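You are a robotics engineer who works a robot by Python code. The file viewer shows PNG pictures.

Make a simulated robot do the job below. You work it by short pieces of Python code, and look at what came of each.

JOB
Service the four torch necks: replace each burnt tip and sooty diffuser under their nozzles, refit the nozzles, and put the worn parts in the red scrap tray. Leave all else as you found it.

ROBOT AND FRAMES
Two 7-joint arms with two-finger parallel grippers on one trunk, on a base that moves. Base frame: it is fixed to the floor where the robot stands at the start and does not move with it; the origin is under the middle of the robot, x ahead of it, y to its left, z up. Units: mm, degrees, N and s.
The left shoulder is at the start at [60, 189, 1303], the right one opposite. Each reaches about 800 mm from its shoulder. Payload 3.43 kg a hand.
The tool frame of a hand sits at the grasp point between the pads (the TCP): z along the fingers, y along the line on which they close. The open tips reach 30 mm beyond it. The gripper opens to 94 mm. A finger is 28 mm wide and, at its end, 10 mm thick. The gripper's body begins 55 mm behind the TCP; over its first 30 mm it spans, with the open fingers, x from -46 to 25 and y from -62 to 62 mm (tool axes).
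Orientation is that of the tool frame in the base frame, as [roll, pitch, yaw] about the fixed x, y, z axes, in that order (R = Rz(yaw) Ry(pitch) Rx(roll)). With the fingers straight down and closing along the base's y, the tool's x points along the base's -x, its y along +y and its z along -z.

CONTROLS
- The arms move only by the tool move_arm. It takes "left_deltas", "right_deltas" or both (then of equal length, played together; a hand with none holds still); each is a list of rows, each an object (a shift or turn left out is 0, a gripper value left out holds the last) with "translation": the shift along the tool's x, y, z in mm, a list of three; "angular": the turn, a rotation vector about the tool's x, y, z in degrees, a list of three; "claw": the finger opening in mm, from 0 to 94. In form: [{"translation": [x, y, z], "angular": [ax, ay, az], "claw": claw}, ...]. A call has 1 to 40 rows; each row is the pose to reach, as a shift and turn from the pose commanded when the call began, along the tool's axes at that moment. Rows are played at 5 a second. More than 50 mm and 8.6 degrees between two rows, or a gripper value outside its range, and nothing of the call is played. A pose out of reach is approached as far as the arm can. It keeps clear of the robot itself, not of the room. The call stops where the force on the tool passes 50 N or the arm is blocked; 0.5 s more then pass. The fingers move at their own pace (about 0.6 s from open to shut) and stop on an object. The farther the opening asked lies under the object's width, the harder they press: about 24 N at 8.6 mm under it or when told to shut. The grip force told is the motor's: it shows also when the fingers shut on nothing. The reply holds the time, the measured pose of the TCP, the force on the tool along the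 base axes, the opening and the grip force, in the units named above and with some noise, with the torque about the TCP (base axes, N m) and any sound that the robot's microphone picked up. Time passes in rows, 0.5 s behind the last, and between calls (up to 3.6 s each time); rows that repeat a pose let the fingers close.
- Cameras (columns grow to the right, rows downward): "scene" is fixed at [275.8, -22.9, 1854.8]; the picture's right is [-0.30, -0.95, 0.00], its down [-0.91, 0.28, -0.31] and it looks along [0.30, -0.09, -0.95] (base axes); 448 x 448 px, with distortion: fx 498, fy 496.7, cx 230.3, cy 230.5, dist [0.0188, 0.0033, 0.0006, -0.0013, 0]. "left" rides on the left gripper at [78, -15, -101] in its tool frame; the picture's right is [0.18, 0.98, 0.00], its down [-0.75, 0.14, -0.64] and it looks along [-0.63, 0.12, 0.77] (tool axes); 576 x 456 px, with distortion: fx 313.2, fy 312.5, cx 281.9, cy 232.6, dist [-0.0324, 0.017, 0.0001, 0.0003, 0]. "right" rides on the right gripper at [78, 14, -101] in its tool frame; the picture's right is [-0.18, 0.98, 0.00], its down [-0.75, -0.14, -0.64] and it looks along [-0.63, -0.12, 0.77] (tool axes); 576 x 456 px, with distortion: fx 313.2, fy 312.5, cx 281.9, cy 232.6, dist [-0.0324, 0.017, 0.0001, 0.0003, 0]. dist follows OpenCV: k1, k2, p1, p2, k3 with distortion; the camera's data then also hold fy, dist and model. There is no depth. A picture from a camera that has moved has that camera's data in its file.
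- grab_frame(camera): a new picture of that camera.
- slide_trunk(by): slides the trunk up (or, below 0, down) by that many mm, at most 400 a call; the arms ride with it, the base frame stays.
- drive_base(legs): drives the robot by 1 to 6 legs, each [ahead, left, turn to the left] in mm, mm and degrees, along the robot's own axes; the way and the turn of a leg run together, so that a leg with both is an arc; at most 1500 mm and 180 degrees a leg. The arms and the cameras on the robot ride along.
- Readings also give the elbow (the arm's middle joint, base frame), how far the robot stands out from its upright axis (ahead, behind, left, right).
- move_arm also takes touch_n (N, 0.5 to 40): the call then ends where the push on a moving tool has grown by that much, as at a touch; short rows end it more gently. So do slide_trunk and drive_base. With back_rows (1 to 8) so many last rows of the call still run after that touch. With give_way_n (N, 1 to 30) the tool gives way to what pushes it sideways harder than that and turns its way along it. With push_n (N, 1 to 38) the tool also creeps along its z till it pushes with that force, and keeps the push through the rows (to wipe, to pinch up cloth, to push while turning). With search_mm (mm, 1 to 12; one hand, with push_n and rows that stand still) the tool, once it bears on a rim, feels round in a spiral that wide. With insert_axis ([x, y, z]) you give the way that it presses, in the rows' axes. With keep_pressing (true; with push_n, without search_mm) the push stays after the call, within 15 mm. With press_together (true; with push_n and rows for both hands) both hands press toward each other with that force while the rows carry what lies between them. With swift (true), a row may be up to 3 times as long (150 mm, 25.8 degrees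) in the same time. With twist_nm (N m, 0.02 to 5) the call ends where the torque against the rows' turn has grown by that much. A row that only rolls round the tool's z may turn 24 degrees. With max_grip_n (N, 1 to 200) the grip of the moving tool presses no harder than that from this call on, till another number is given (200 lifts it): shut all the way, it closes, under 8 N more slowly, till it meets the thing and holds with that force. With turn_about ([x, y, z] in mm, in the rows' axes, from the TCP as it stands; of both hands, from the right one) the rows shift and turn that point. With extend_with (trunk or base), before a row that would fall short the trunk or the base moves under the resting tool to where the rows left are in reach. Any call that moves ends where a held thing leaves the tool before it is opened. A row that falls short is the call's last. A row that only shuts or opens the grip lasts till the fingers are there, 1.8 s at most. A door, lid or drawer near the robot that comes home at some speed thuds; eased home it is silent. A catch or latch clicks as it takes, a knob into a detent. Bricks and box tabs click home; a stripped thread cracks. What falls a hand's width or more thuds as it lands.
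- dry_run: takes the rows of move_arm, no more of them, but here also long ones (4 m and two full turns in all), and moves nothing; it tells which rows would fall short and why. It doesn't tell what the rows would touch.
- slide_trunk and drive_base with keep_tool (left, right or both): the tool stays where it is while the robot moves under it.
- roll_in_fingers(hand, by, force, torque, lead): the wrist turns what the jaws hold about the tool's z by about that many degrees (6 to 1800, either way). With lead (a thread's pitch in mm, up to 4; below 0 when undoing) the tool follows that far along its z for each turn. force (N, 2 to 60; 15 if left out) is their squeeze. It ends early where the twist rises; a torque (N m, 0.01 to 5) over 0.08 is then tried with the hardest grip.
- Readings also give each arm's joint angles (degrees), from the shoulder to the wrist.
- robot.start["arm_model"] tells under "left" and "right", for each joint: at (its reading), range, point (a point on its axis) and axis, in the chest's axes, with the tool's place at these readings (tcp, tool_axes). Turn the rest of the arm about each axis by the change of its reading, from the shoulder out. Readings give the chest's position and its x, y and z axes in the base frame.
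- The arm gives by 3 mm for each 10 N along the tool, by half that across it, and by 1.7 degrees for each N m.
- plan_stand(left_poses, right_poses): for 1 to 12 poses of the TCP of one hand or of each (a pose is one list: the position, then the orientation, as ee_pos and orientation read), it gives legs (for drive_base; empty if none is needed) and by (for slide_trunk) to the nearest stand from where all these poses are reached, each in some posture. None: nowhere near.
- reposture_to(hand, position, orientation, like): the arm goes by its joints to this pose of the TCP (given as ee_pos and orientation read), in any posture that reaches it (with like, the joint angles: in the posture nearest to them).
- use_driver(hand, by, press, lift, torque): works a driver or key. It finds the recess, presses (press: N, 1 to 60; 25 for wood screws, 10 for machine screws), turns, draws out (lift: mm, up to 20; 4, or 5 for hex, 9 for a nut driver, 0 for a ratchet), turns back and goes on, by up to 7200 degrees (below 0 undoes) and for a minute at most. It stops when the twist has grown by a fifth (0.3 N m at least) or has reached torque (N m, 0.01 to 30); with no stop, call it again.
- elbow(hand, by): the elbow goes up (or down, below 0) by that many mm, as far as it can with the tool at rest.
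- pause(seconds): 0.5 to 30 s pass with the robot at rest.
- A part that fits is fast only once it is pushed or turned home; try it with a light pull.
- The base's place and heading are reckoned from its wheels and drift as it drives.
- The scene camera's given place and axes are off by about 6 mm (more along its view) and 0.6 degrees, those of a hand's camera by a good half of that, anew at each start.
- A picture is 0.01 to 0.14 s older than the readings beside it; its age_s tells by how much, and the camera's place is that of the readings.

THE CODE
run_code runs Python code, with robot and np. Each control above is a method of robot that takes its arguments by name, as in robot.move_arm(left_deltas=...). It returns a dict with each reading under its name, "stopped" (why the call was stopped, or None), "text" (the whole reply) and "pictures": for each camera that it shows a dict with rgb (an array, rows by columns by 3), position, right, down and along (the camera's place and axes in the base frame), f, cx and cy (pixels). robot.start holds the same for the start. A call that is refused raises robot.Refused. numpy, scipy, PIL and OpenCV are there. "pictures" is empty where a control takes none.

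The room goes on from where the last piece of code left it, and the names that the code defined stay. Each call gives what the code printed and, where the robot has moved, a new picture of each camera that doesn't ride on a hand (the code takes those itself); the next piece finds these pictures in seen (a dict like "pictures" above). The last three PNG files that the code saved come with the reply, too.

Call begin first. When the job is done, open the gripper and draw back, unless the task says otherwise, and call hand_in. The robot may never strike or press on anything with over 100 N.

Request:
begin()

```text
The code runs in /workdir/runs/start0.
clock: 0.0
left_ee_pos: [337.3, 93.6, 1261.9]
left_orientation: [180.0, 0.0, -180.0]
left_contact_force: [-0.6, 0.0, 0.5]
left_wrist_torque: [0.03, 0.0, 0.0]
left_width: 94.0
left_grasp_force: 0.1
left_joint angles: [-18.8, 2.4, 5.2, 122.2, 0.0, 50.2, 18.8]
left_elbow: [118.1, 170.3, 1609.5]
right_ee_pos: [351.1, -275.9, 1242.2]
right_orientation: [179.9, 0.0, -179.9]
right_contact_force: [0.3, -0.2, 0.1]
right_wrist_torque: [0.0, -0.01, -0.01]
right_width: 93.9
right_grasp_force: 0.1
right_joint angles: [16.6, 2.1, 12.6, 118.0, 0.0, 47.3, -16.6]
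right_elbow: [137.8, -213.5, 1607.2]
trunk travel left (down, up): [-875.0, 115.0]
robot x, y, heading: [-2.2, -0.9, 0.1]
stands out: [400.0, 230.0, 271.0, 338.0]
chest position: [0.8, 0.0, 1303.1]
chest axes: [[1.0, 0.0, -0.0008], [0.0, 1.0, 0.0004], [0.0008, -0.0004, 1.0]]
at 0 s; pictures: scene
```

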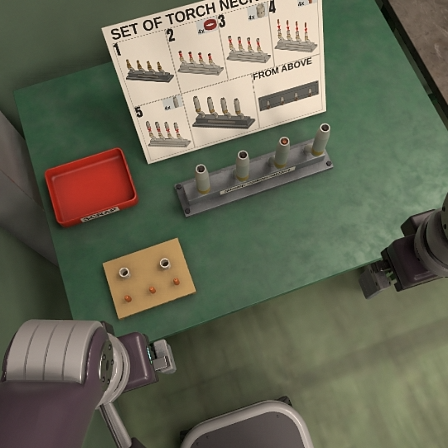

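```python
from PIL import Image
import cv2
print(robot.start.keys())
for k,v in robot.start.items():
    if k not in ('pictures','text'): print(k,v)
p=robot.start['pictures']['scene']
print({k:v for k,v in p.items() if k!='rgb'})
Image.fromarray(p['rgb']).resize((1344,1344),Image.LANCZOS).save('s.png')
for c in ['left','right']:
    r=robot.grab_frame(camera=c)
    q=r['pictures'][c]
    print({k:v for k,v in q.items() if k!='rgb'})
    Image.fromarray(q['rgb']).resize((1152,912),Image.LANCZOS).save(c+'.png')
```

```text
dict_keys(['stopped', 'text', 'clock', 'left_ee_pos', 'left_orientation', 'left_contact_force', 'left_wrist_torque', 'left_width', 'left_grasp_force', 'left_joint angles', 'left_elbow', 'right_ee_pos', 'right_orientation', 'right_contact_force', 'right_wrist_torque', 'right_width', 'right_grasp_force', 'right_joint angles', 'right_elbow', 'trunk travel left (down, up)', 'robot x, y, heading', 'stands out', 'chest position', 'chest axes', 'pictures', 'arm_model'])
stopped None
clock 0.0
left_ee_pos [337.3, 93.6, 1261.9]
left_orientation [180.0, 0.0, -180.0]
left_contact_force [-0.6, 0.0, 0.5]
left_wrist_torque [0.03, 0.0, 0.0]
left_width 94.0
left_grasp_force 0.1
left_joint angles [-18.8, 2.4, 5.2, 122.2, 0.0, 50.2, 18.8]
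left_elbow [118.1, 170.3, 1609.5]
right_ee_pos [351.1, -275.9, 1242.2]
right_orientation [179.9, 0.0, -179.9]
right_contact_force [0.3, -0.2, 0.1]
right_wrist_torque [0.0, -0.01, -0.01]
right_width 93.9
right_grasp_force 0.1
right_joint angles [16.6, 2.1, 12.6, 118.0, 0.0, 47.3, -16.6]
right_elbow [137.8, -213.5, 1607.2]
trunk travel left (down, up) [-875.0, 115.0]
robot x, y, heading [-2.2, -0.9, 0.1]
stands out [400.0, 230.0, 271.0, 338.0]
chest position [0.8, 0.0, 1303.1]
chest axes [[1.0, 0.0, -0.0008], [0.0, 1.0, 0.0004], [0.0008, -0.0004, 1.0]]
arm_model {'left': {'at': [-18.83, 2.4, 5.15, 122.24, 0.0, 50.2, 18.83], 'range': [[-129.0, 129.0], [-18.0, 155.0], [-26.0, 95.0], [2.0, 147.0], [-164.0, 164.0], [-115.0, 55.0], [-172.0, 172.0]], 'point': [[59.0, 189.3, -99.6], [58.9, 189.4, 0.4], [65.1, 187.3, 159.0], [117.3, 169.5, 311.9], [201.2, 140.9, 283.2], [335.1, 95.2, 165.6], [335.1, 95.2, 95.6]], 'axis': [[-0.0008, 0.0004, 1.0], [0.3227, 0.9465, -0.0001], [0.3227, 0.9465, -0.0001], [0.3227, 0.9465, -0.0001], [-0.7277, 0.2482, 0.6393], [0.3228, 0.9465, -0.0001], [-0.0008, 0.0004, 1.0]], 'slides': [False, False, False, False, False, False, False], 'tcp': [335.3, 95.2, -39.4], 'tool_axes': [[-1.0, 0.0, -0.0008], [0.0, 1.0, -0.0004], [0.0008, -0.0004, -1.0]]}, 'right': {'at': [16.63, 2.15, 12.56, 118.01, -0.01, 47.29, -16.63], 'range': [[-129.0, 129.0], [-18.0, 155.0], [-26.0, 95.0], [2.0, 147.0], [-164.0, 164.0], [-115.0, 55.0], [-172.0, 172.0]], 'point': [[59.0, -188.3, -99.5], [58.9, -188.3, 0.5], [64.5, -189.9, 159.2], [135.1, -211.0, 304.0], [218.6, -236.0, 270.9], [348.2, -274.7, 146.2], [348.3, -274.7, 76.2]], 'axis': [[0.0008, -0.0004, -1.0], [0.2862, 0.9582, -0.0002], [0.2862, 0.9582, -0.0002], [0.2862, 0.9582, -0.0002], [0.7046, -0.2106, -0.6777], [0.2862, 0.9582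, -0.0002], [0.0007, -0.0004, -1.0]], 'slides': [False, False, False, False, False, False, False], 'tcp': [348.4, -274.8, -58.8], 'tool_axes': [[-1.0, 0.0, -0.0007], [0.0, 1.0, -0.0004], [0.0007, -0.0004, -1.0]]}}
{'position': array([ 275.8,  -22.9, 1854.8]), 'right': array([-0.2968, -0.9549,  0.    ]), 'down': array([-0.9079,  0.2822, -0.31  ]), 'along': array([ 0.2961, -0.092 , -0.9507]), 'f': 498.0, 'cx': 230.3, 'cy': 230.5, 'fy': 496.7, 'dist': array([ 0.0188,  0.0033,  0.0006, -0.0013,  0.    ]), 'model': 'radial', 'age_s': 0.102}
{'position': array([ 259.4,   80.9, 1362.9]), 'right': array([-0.1835,  0.983 ,  0.    ]), 'down': array([0.7542, 0.1408, 0.6414]), 'along': array([ 0.6305,  0.1176, -0.7673]), 'f': 313.2, 'cx': 281.9, 'cy': 232.6, 'fy': 312.5, 'dist': array([-0.0324,  0.017 ,  0.0001,  0.0003,  0.    ]), 'model': 'radial', 'age_s': 0.111}
{'position': array([ 274.3, -261.4, 1343.6]), 'right': array([0.1844, 0.9828, 0.001 ]), 'down': array([ 0.7547, -0.1423,  0.6404]), 'along': array([ 0.6296, -0.1173, -0.768 ]), 'f': 313.2, 'cx': 281.9, 'cy': 232.6, 'fy': 312.5, 'dist': array([-0.0324,  0.017 ,  0.0001,  0.0003,  0.    ]), 'model': 'radial', 'age_s': 0.109}
at 0 s; pictures: s.png, left.png, right.png
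```

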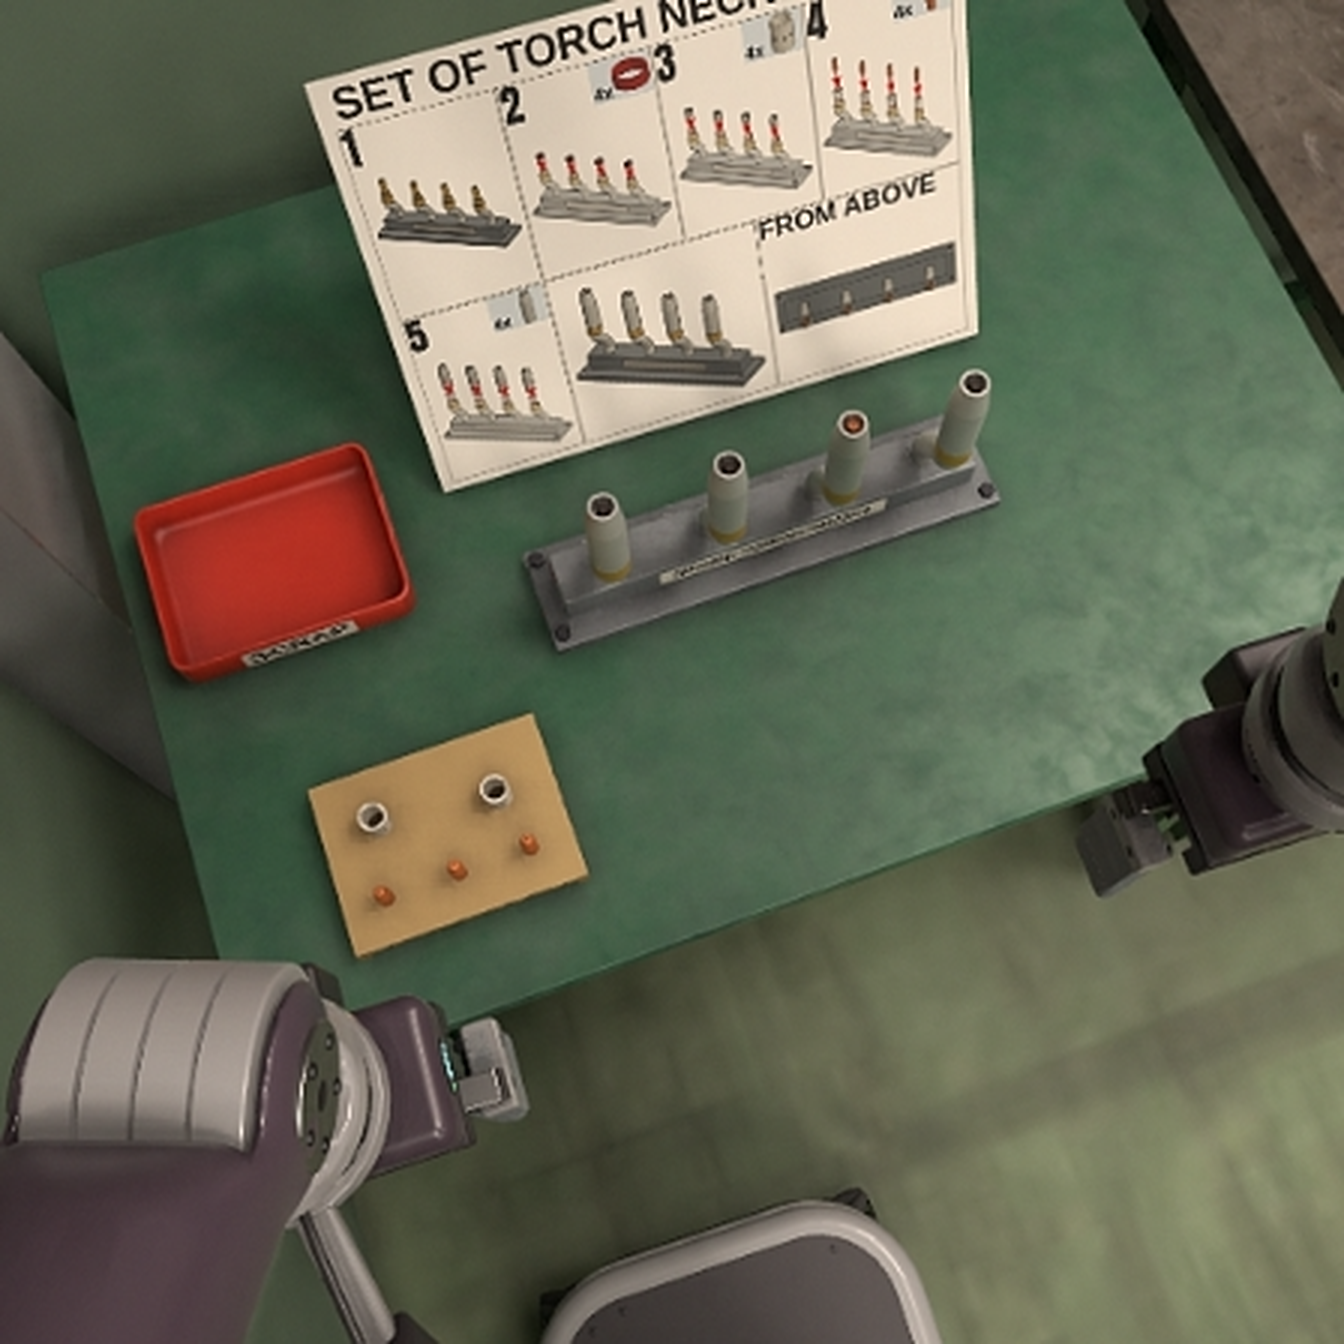

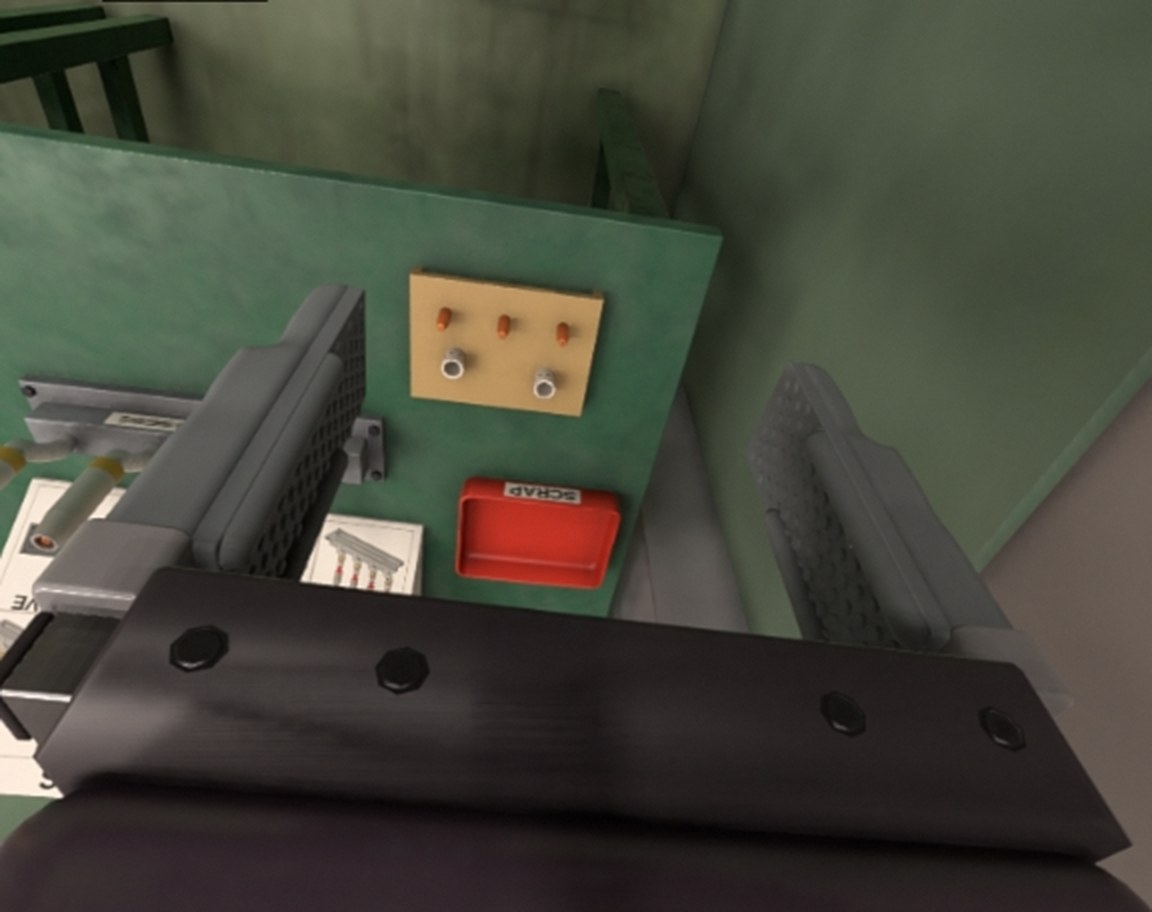

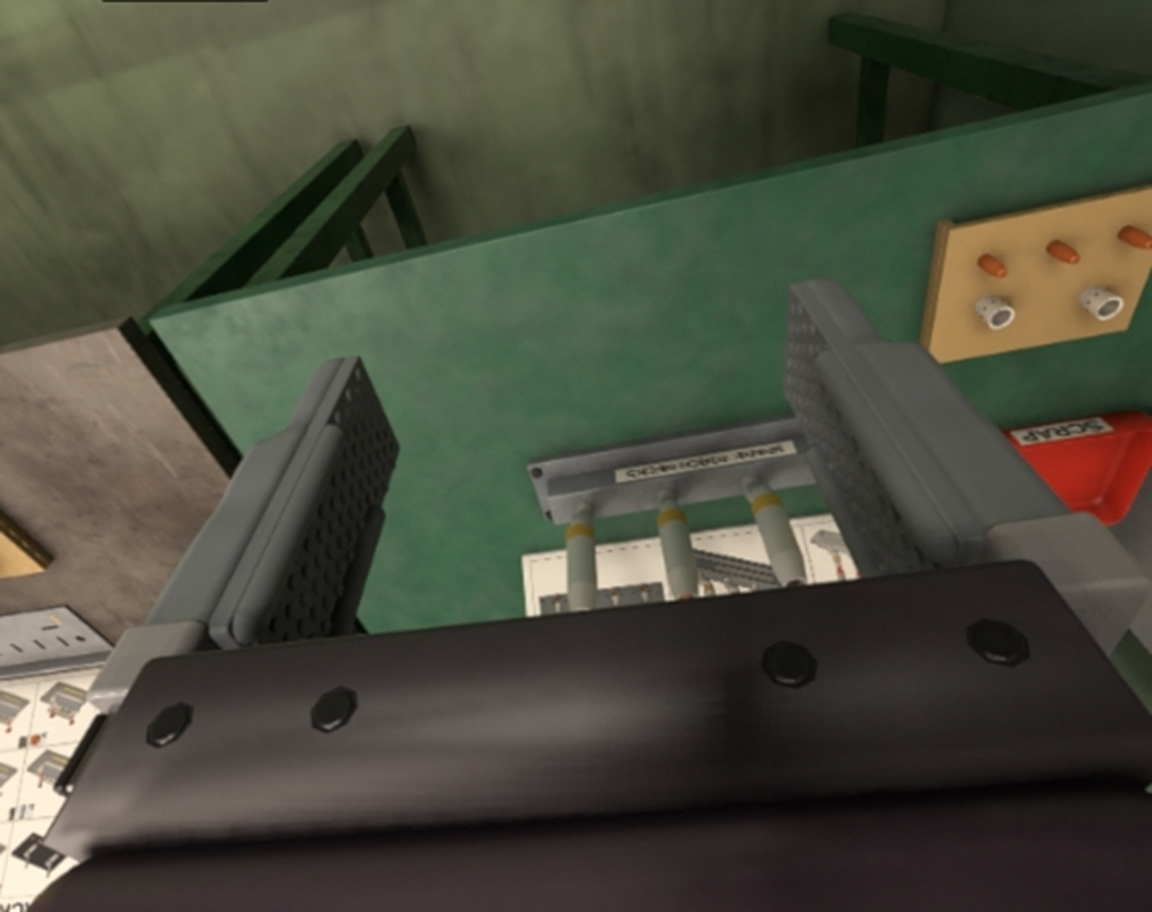

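```python
from scipy.spatial.transform import Rotation as Rot
np.set_printoptions(precision=1,suppress=True,linewidth=150)
def K_of(p): return np.array([[p['f'],0,p['cx']],[0,p['fy'],p['cy']],[0,0,1.]])
def Rc_of(p): return np.array([p['right'],p['down'],p['along']]).T
def ray(p,uv):
    n=cv2.undistortPoints(np.array([[uv]],float),K_of(p),np.array(p['dist'],float))[0,0]
    d=Rc_of(p)@np.array([n[0],n[1],1.]); return np.array(p['position'],float),d/np.linalg.norm(d)
def proj(p,X):
    X=np.atleast_2d(np.array(X,float)); c=(X-np.array(p['position']))@Rc_of(p)
    uv,_=cv2.projectPoints(c,np.zeros(3),np.zeros(3),K_of(p),np.array(p['dist'],float))
    uv=uv[:,0,:]
    return uv[0] if len(uv)==1 else uv
def tri(obs):
    A=np.zeros((3,3));b=np.zeros(3);rs=[]
    for p,uv in obs:
        o,d=ray(p,uv);M=np.eye(3)-np.outer(d,d);A+=M;b+=M@o;rs.append((o,M))
    X=np.linalg.solve(A,b)
    return X,np.array([np.linalg.norm(M@(X-o)) for o,M in rs])
def onz(p,uv,z):
    o,d=ray(p,uv);return o+d*(z-o[2])/d[2]
def grab(c): return robot.grab_frame(camera=c)['pictures'][c]
S0=robot.start['pictures']['scene'];L0=grab('left');R0=grab('right')
def s3(u,v): return ((u+.5)/3-.5,(v+.5)/3-.5)
def s2(u,v): return ((u+.5)/2-.5,(v+.5)/2-.5)
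print('diffA',tri([(S0,s3(494,790)),(L0,s2(452,368)),(R0,s2(999,318))]))
print('diffB',tri([(S0,s3(372,817)),(L0,s2(545,388)),(R0,s2(1106,307))]))
print('board near right',tri([(S0,s3(588,876)),(L0,s2(411,273)),(R0,s2(950,228))]))
print('board far right',tri([(S0,s3(532,714)),(L0,s2(411,396)),(R0,s2(941,363))]))
print('rack bolt',tri([(S0,s3(986,490)),(L0,s2(29,391)),(R0,s2(537,472))]))
print('noz3 top',tri([(S0,s3(853,424)),(L0,s2(44,542))]))
print('noz2 top',tri([(S0,s3(729,464)),(R0,s2(795,590))]))
print('noz3 band',tri([(S0,s3(841,493)),(L0,s2(105,468)),(R0,s2(671,518))]))
```

```text
diffA (array([551.5,  33. , 897.2]), array([5. , 4.5, 2.9]))
diffB (array([557.8, 114.4, 895.9]), array([5.1, 5. , 2.9]))
board near right (array([481.6,  -8.6, 875.7]), array([5.9, 4.9, 2.1]))
board far right (array([593.5,  -2.4, 890. ]), array([6.2, 4.7, 1.9]))
rack bolt (array([ 670.5, -365.6,  864.2]), array([4.4, 2.2, 2.4]))
noz3 top (array([ 666. , -244. , 1042.7]), array([2.9, 2.9]))
noz2 top (array([ 653.9, -163.6, 1057.2]), array([0.3, 0.3]))
noz3 band (array([ 658.6, -241. ,  963.9]), array([3.6, 3.3, 0.5]))
at 0 s; pictures: none, as the robot has not moved
```

```python
LAST={}
def upd(r):
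    global LAST
    if 'left_ee_pos' in r: LAST=r
    return r
def state():
    return upd(robot.pause(seconds=0.5))
def Rof(o): return Rot.from_euler('xyz',o,degrees=True).as_matrix()
def eul(R): return Rot.from_matrix(R).as_euler('xyz',degrees=True)
def pose(h,r=None):
    r=r or LAST
    return np.array(r[h+'_ee_pos'],float),Rof(r[h+'_orientation'])
def rv(R): return Rot.from_matrix(R).as_rotvec(degrees=True)
def Rv(v): return Rot.from_rotvec(np.array(v,float),degrees=True).as_matrix()
RD=np.diag([-1.,1,-1])
def rows_to(h,P,R,step=30,astep=6,claw=None,minn=1):
    p0,R0=pose(h)
    if R is None: R=R0
    t=R0.T@(np.array(P,float)-p0); a=rv(R0.T@R)
    n=int(max(minn,np.ceil(np.linalg.norm(t)/step),np.ceil(np.linalg.norm(a)/astep)))
    rows=[]
    for i in range(1,n+1):
        d={'translation':(t*i/n).tolist(),'angular':(a*i/n).tolist()}
        if claw is not None: d['claw']=float(claw)
        rows.append(d)
    return rows
def show(h,r=None):
    r=r or LAST
    print(h,'t',r['clock'],'p',r[h+'_ee_pos'],'o',r[h+'_orientation'],'F',r[h+'_contact_force'],'T',r[h+'_wrist_torque'],'w',r[h+'_width'],'g',r[h+'_grasp_force'],'stop',r['stopped'])
def mv(h,rows,**k):
    return upd(robot.move_arm(**{h+'_deltas':rows},**k))
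def goto(h,P,R=None,step=30,astep=6,claw=None,quiet=False,**k):
    rows=rows_to(h,P,R,step,astep,claw)
    assert len(rows)<=40,len(rows)
    r=mv(h,rows,**k)
    if not quiet or r['stopped']: show(h)
    return r
def save(p,name,sc=2,rot=False,box=None):
    im=Image.fromarray(p['rgb'])
    if box is not None: im=im.crop(box)
    im=im.resize((int(im.width*sc),int(im.height*sc)),Image.BICUBIC)
    if rot: im=im.rotate(180)
    im.save(name)
r=state(); print(r['text']); print(r.keys())
R1=Rv([0,-25,0])@RD
print(R1[:,2])
print(robot.dry_run(right_deltas=rows_to('right',[600,-190,1230],R1))['text'])
```

```text
clock: 0.5
left_ee_pos: [337.4, 93.4, 1262.3]
left_orientation: [179.9, -0.1, -180.0]
left_contact_force: [-0.2, 1.1, 0.6]
left_mean force: [-0.12, 0.16, -0.17]
left_wrist_torque: [0.04, -0.01, -0.03]
left_width: 94.0
left_grasp_force: 0.0
left_joint angles: [-18.9, 2.4, 5.1, 122.2, 0.0, 50.3, 18.9]
left_elbow: [118.1, 170.3, 1609.5]
right_ee_pos: [351.1, -276.2, 1242.4]
right_orientation: [179.9, 0.0, -179.9]
right_contact_force: [0.0, 1.0, 0.0]
right_mean force: [-0.09, -0.06, 0.42]
right_wrist_torque: [0.0, 0.01, -0.02]
right_width: 93.9
right_grasp_force: 0.1
right_joint angles: [16.7, 2.2, 12.5, 117.9, 0.0, 47.4, -16.7]
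right_elbow: [136.1, -214.0, 1607.7]
trunk travel left (down, up): [-875.0, 115.0]
robot x, y, heading: [-2.2, -0.9, 0.1]
stands out: [401.0, 230.0, 271.0, 338.0]
chest position: [0.8, -0.1, 1303.1]
chest axes: [[1.0, 0.0, -0.0008], [0.0, 1.0, 0.0004], [0.0008, -0.0004, 1.0]]
dict_keys(['stopped', 'text', 'clock', 'left_ee_pos', 'left_orientation', 'left_contact_force', 'left_mean force', 'left_wrist_torque', 'left_width', 'left_grasp_force', 'left_joint angles', 'left_elbow', 'right_ee_pos', 'right_orientation', 'right_contact_force', 'right_mean force', 'right_wrist_torque', 'right_width', 'right_grasp_force', 'right_joint angles', 'right_elbow', 'trunk travel left (down, up)', 'robot x, y, heading', 'stands out', 'chest position', 'chest axes', 'pictures'])
[ 0.4  0.  -0.9]
every row is in reach
at 1 s; pictures: scene
```

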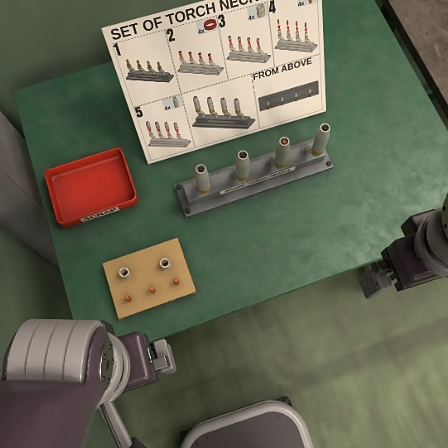

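```python
R1=Rv([0,-30,0])@RD
goto('right',[640,-170,1200],R1)
A1=grab('right');save(A1,'a.png',2.5,True)
```

```text
right t 3.3 p [638.3, -170.1, 1198.5] o [-179.8, 29.7, -179.8] F [0.5, 0.0, -0.2] T [-0.02, 0.02, -0.02] w 93.9 g 0.1 stop None
at 3 s; pictures: scene, a.png
```

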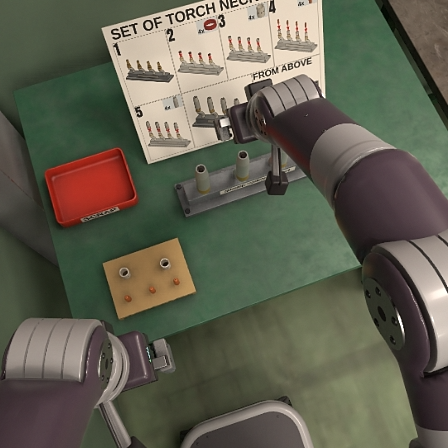

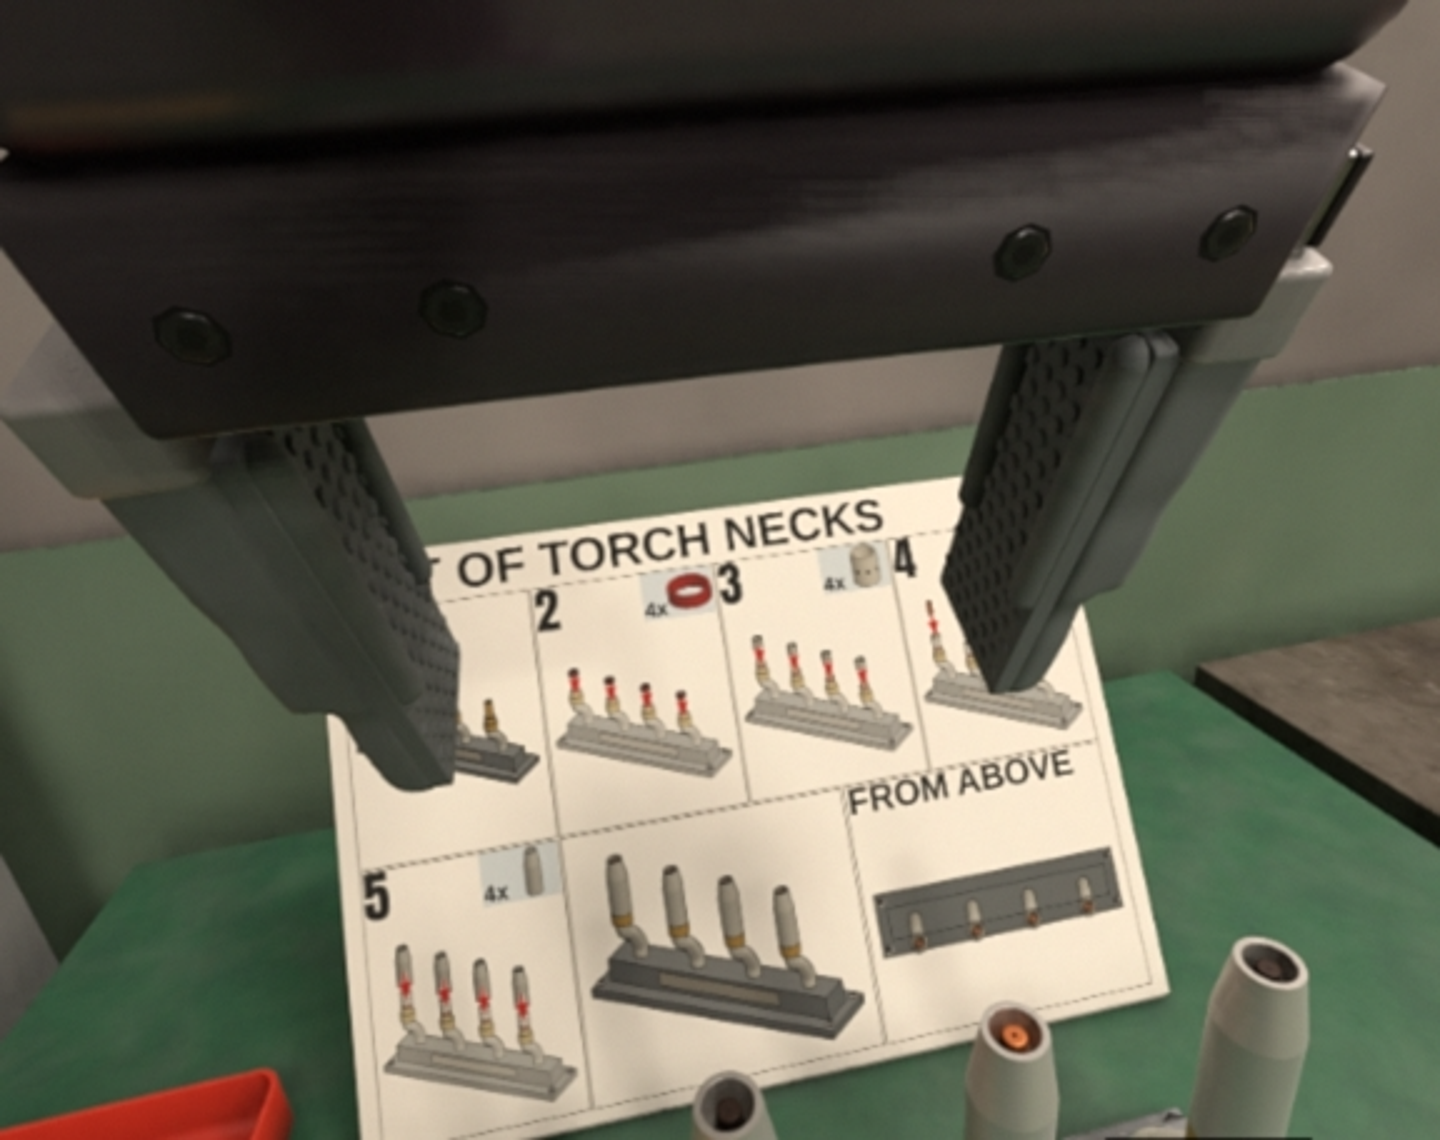

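```python
def ur(u,v,sc=2.5): return (575.5-(u+.5)/sc,455.5-(v+.5)/sc)
print('ring icon',tri([(S0,s3(630,73)),(A1,ur(689,590))]))
print('card br',tri([(S0,s3(978,334)),(A1,ur(1168,993))]))
print('n4',tri([(S0,s3(975,383)),(A1,ur(1270,962))]))
print('n3',tri([(S0,s3(853,424)),(A1,ur(1016,1029))]))
print('n2',tri([(S0,s3(729,464)),(A1,ur(728,1102))]))
```

```text
ring icon (array([ 918.4, -181.5, 1083.1]), array([0.7, 0.7]))
card br (array([ 808.5, -421. ,  835.9]), array([0.7, 0.7]))
n4 (array([ 672.2, -329.4, 1035. ]), array([0.3, 0.3]))
n3 (array([ 668.7, -246.3, 1035.1]), array([2.2, 2.2]))
n2 (array([ 648. , -160.2, 1066.2]), array([2., 2.]))
at 3 s; pictures: none, as the robot has not moved
```

```python
R1=Rv([0,-28,0])@RD
goto('right',[790,-260,1160],R1)
A2=grab('right');save(A2,'a.png',2.5,True)
goto('right',[790,-130,1150],R1)
A3=grab('right');save(A3,'b.png',2.5,True)
```

```text
right t 5.1 p [747.7, -236.3, 1171.5] o [180.0, 28.9, -179.9] F [0.2, 0.0, -0.1] T [-0.01, 0.01, 0.02] w 93.9 g 0.1 stop None
right t 5.8 p [750.4, -227.0, 1168.6] o [-179.9, 28.9, -179.9] F [-1.0, -0.5, 0.9] T [0.02, -0.03, 0.0] w 93.9 g 0.1 stop None
at 6 s; pictures: scene, a.png, b.png
```

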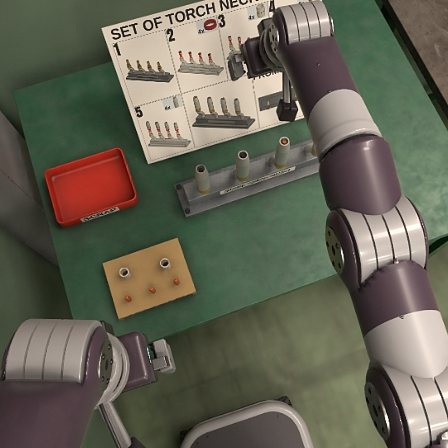

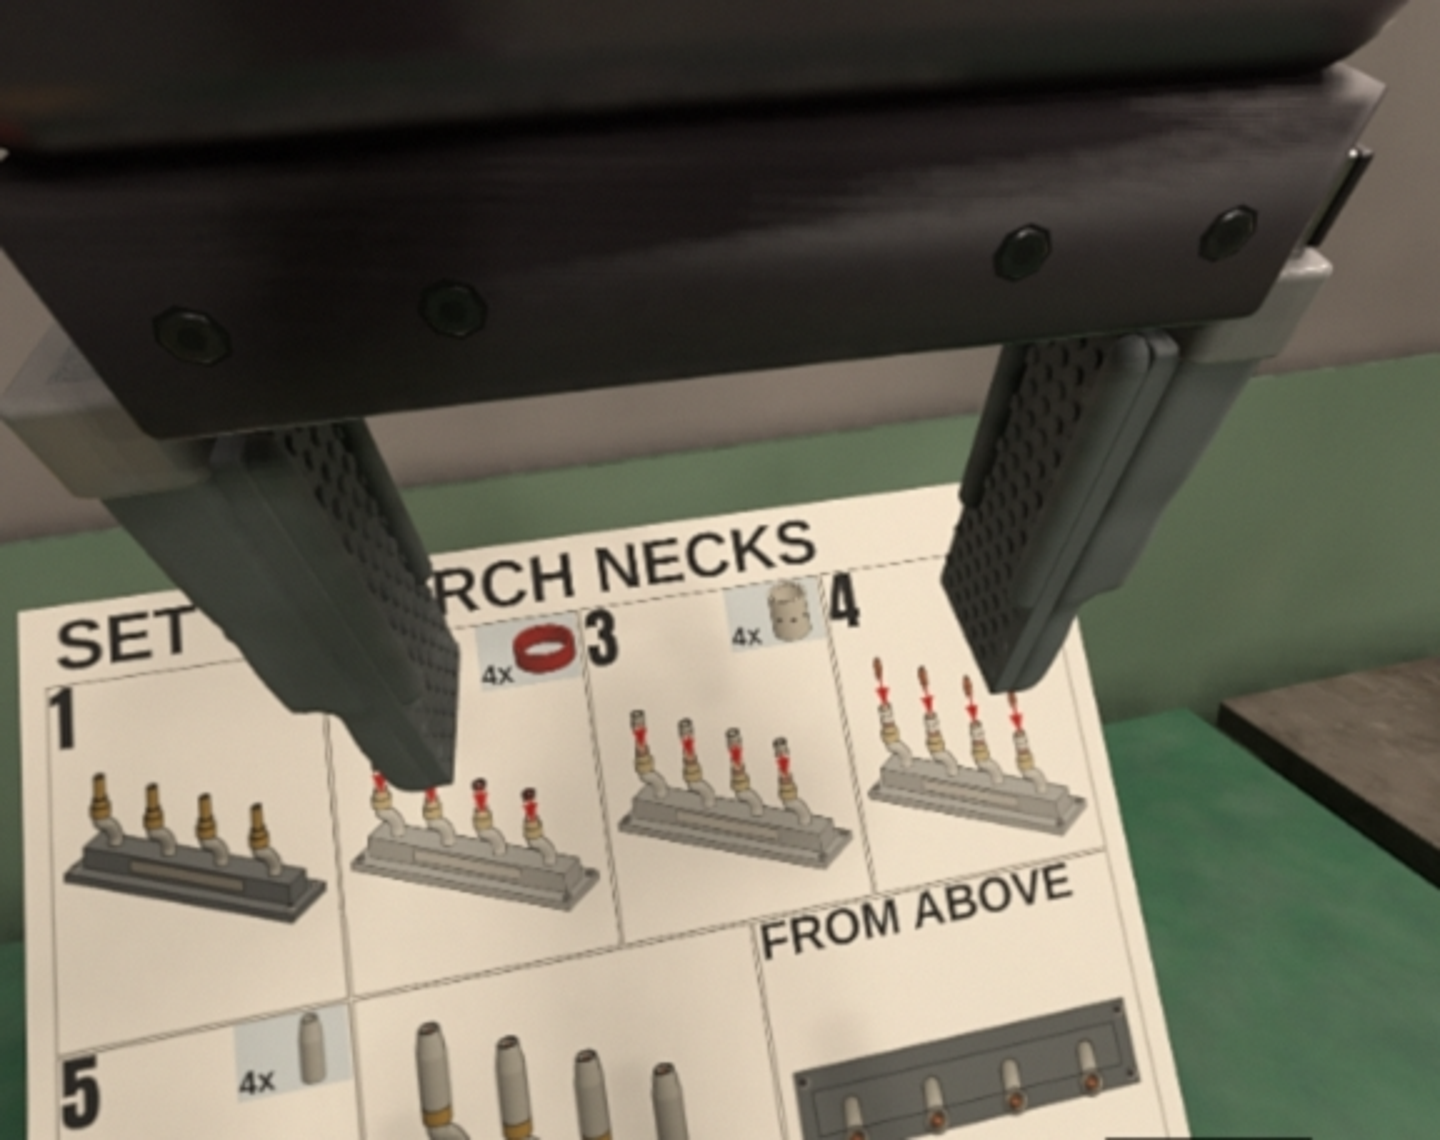

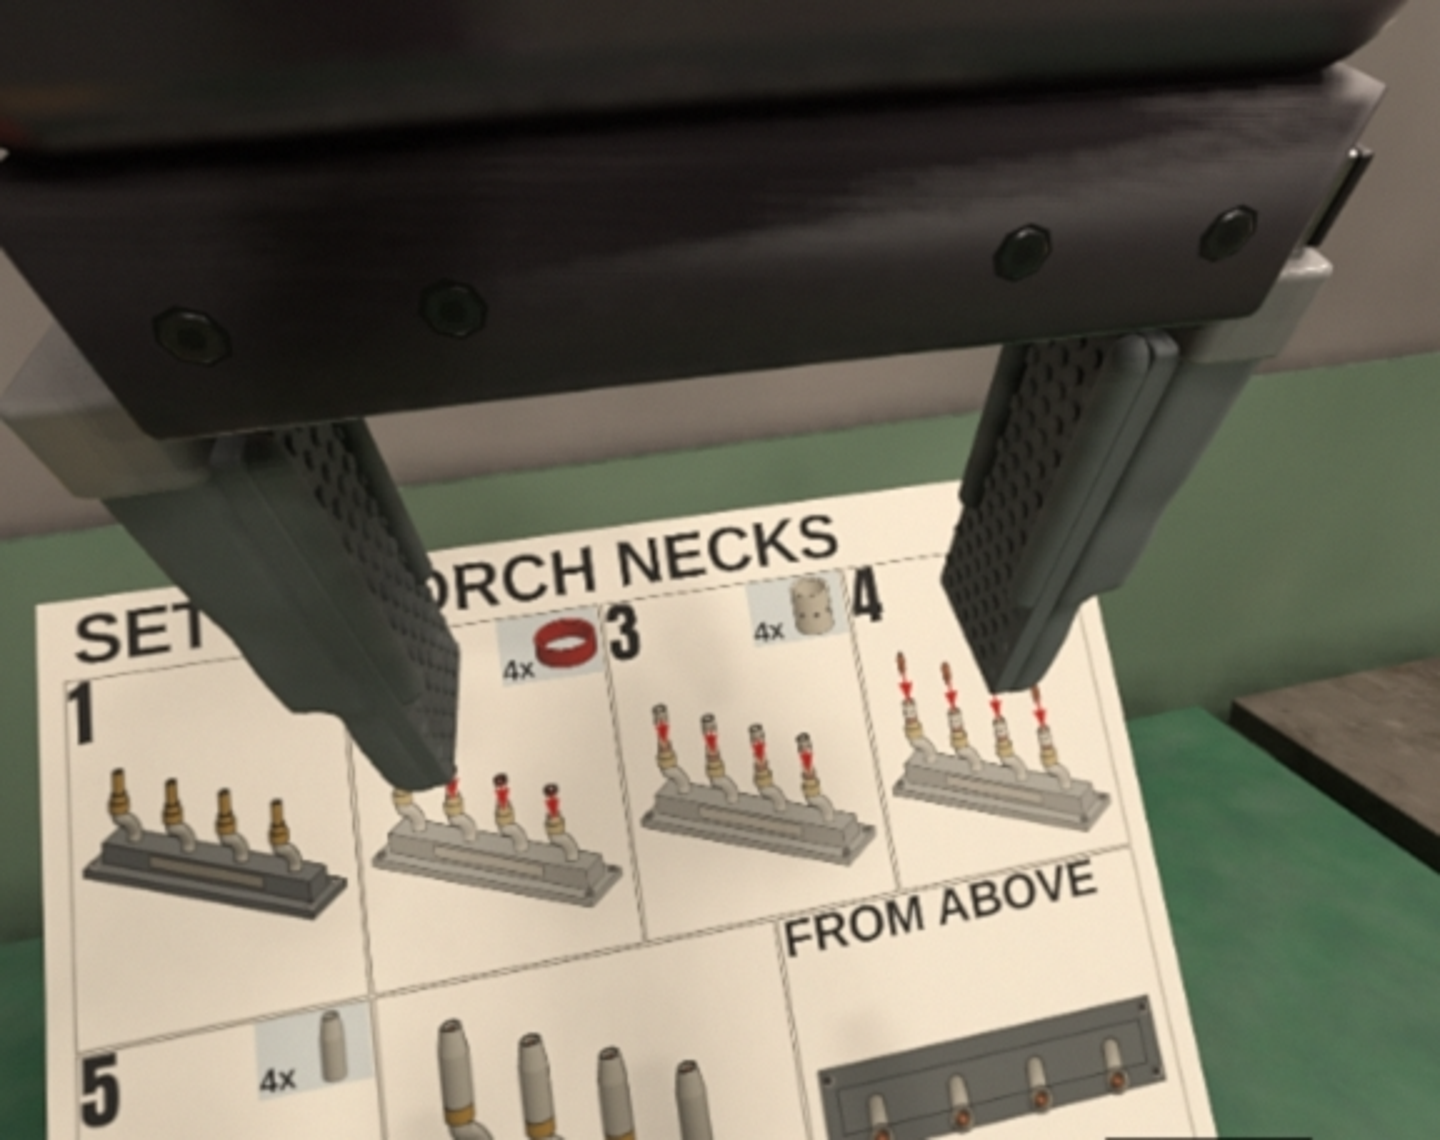

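```python
print(LAST['text'][:400])
goto('right',[450,-250,1230],RD)
print('wall foot',onz(L0,s2(690,190),0),onz(L0,s2(725,20),0))
print('left leg foot',onz(L0,s2(608,92),0))
print('right leg foot',onz(R0,s2(405,130),0), onz(R0,s2(835,25),0))
print('table corner',onz(L0,s2(721,238),855),onz(R0,s2(148,320),855))
for z in (150,250,350): print('base front',onz(S0,s3(720,1225),z))
for uv in [(140,515),(358,447),(413,605),(188,678)]: print('tray',onz(S0,s3(*uv),890))
for uv in [(465,480),(620,492),(600,587),(457,574)]: print('trayL',onz(L0,s2(*uv),890))
print('gray',tri([(S0,s3(170,795)),(L0,s2(680,385))]))
```

```text
clock: 5.8
left_ee_pos: [337.7, 93.7, 1262.2]
left_orientation: [180.0, -0.1, -180.0]
left_contact_force: [0.2, 0.0, 0.3]
left_wrist_torque: [0.02, 0.0, -0.02]
left_width: 94.0
left_grasp_force: 0.0
left_joint angles: [-19.0, 2.2, 5.1, 122.4, 0.0, 50.3, 19.0]
left_elbow: [116.0, 168.6, 1616.2]
right_ee_pos: [750.4, -227.0, 1168.6]
right_orientation: [-179.9, 28.9, -179.9]
right_contact_force: [-1.
right t 9.3 p [448.1, -248.4, 1232.6] o [179.9, -0.2, 179.7] F [0.0, 0.4, 0.4] T [0.0, -0.02, -0.03] w 93.9 g 0.1 stop None
wall foot [594.2 409.4   0. ] [301.2 381.2   0. ]
left leg foot [450.8 201.    0. ]
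right leg foot [ 482.5 -613.8    0. ] [461.2 193.7  -0. ]
table corner [415.5 239.6 855. ] [ 448.1 -657.3  855. ]
base front [222.8 -38.2 150. ]
base front [225.9 -37.3 250. ]
base front [229.  -36.4 350. ]
tray [817.5 215.4 890. ]
tray [824.4  57.  890. ]
tray [694.5  49.  890. ]
tray [687.8 207.4 890. ]
trayL [684.7  58.8 890. ]
trayL [672.  215.7 890. ]
trayL [823.5 228.8 890. ]
trayL [831.1  61.7 890. ]
gray (array([709.6, 323.1, 598.6]), array([10.5, 10.5]))
at 9 s; pictures: scene
```

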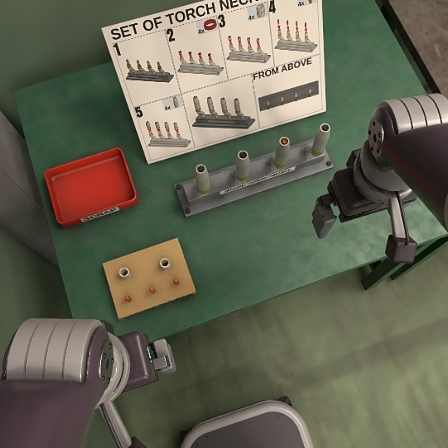

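```python
print(robot.dry_run(left_deltas=rows_to('left',[280,215,1270],RD))['text'])
goto('left',[280,215,1270],RD)
goto('right',[380,-250,1230],RD)
print(LAST['stands out'])
r=upd(robot.drive_base(legs=[[180,20,0]]));print(r['text'])
```

```text
every row is in reach
left t 10.7 p [278.9, 215.1, 1267.9] o [-179.7, 0.1, -180.0] F [-0.1, 0.2, 0.1] T [-0.01, 0.01, 0.0] w 94.0 g 0.1 stop None
right t 12.4 p [380.5, -251.9, 1230.5] o [180.0, 0.1, -179.7] F [0.2, 0.0, -0.3] T [0.01, 0.02, -0.02] w 93.9 g 0.1 stop None
[428.0, 230.0, 277.0, 314.0]
clock: 14.4
left_ee_pos: [460.6, 235.5, 1267.8]
left_orientation: [180.0, -0.1, 179.9]
left_contact_force: [-0.6, 0.6, -0.4]
left_wrist_torque: [-0.01, 0.01, 0.02]
left_width: 94.0
left_grasp_force: 0.0
left_joint angles: [6.7, -10.6, 6.3, 135.0, 0.0, 49.4, -6.7]
left_elbow: [230.5, 207.6, 1625.8]
right_ee_pos: [561.4, -230.3, 1228.4]
right_orientation: [180.0, 0.0, -179.8]
right_contact_force: [0.3, 0.1, -0.3]
right_wrist_torque: [0.02, 0.0, -0.02]
right_width: 93.9
right_grasp_force: 0.1
right_joint angles: [11.0, 5.5, 16.8, 111.8, 0.1, 45.8, -11.4]
right_elbow: [345.0, -187.1, 1600.2]
trunk travel left (down, up): [-880.0, 110.0]
robot x, y, heading: [177.0, 23.0, -0.2]
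stands out: [431.0, 244.0, 277.0, 313.0]
chest position: [179.7, 22.0, 1306.8]
chest axes: [[1.0, -0.0017, -0.0024], [0.0017, 1.0, 0.0], [0.0024, 0.0, 1.0]]
at 14 s; pictures: scene
```

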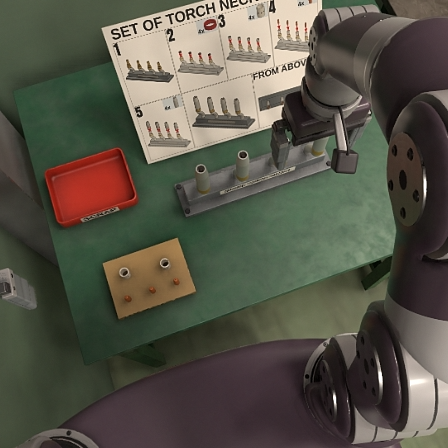

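```python
def RT(yaw=0,tilt=0):  # yaw about base z, tilt forward in the yawed frame
    return Rv([0,0,yaw])@Rv([0,-tilt,0])@RD
VIEWS={}
def view(name,h='right',n=3):
    r=upd(robot.pause(seconds=0.6))
    ps=[robot.grab_frame(camera=h) for i in range(n)]
    p=dict(ps[-1]['pictures'][h])
    p['rgb']=np.mean([q['pictures'][h]['rgb'].astype(float) for q in ps],0).round().astype(np.uint8)
    for k in ('position','right','down','along'): p[k]=np.mean([q['pictures'][h][k] for q in ps],0)
    p['tcp']=np.array(r[h+'_ee_pos']);p['R']=Rof(r[h+'_orientation']);p['hand']=h
    p['all']=[q['pictures'][h]['position'] for q in ps]
    VIEWS[name]=p
    return p
goto('right',[570,-205,1080],RT(0,10))
v=view('f1');save(v,'a.png',2.5,True);print(v['all'])
r=robot.grab_frame(camera='right');print(r['text'])
goto('right',[620,-270,1120],RT(55,0))
v=view('f2');save(v,'b.png',2.5,True)
goto('right',[620,-130,1120],RT(-55,0))
v=view('f3');save(v,'c.png',2.5,True)
```

```text
right t 16.1 p [567.5, -205.8, 1083.1] o [-179.8, 9.8, 179.9] F [0.0, -0.6, 0.5] T [-0.01, 0.01, 0.04] w 93.9 g 0.1 stop None
[array([ 473.8, -190.1, 1169. ]), array([ 473.8, -190.1, 1169. ]), array([ 473.8, -190.1, 1169. ])]
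taken
right t 19.2 p [620.9, -268.9, 1118.5] o [-180.0, 0.6, -125.0] F [0.3, 0.6, 0.1] T [-0.03, 0.0, -0.01] w 93.9 g 0.1 stop None
right t 24.5 p [619.0, -130.1, 1118.8] o [-179.5, 0.1, 125.3] F [-0.5, -0.4, 0.0] T [0.01, 0.0, 0.02] w 93.9 g 0.0 stop None
at 25 s; pictures: scene, a.png, b.png, c.png
```

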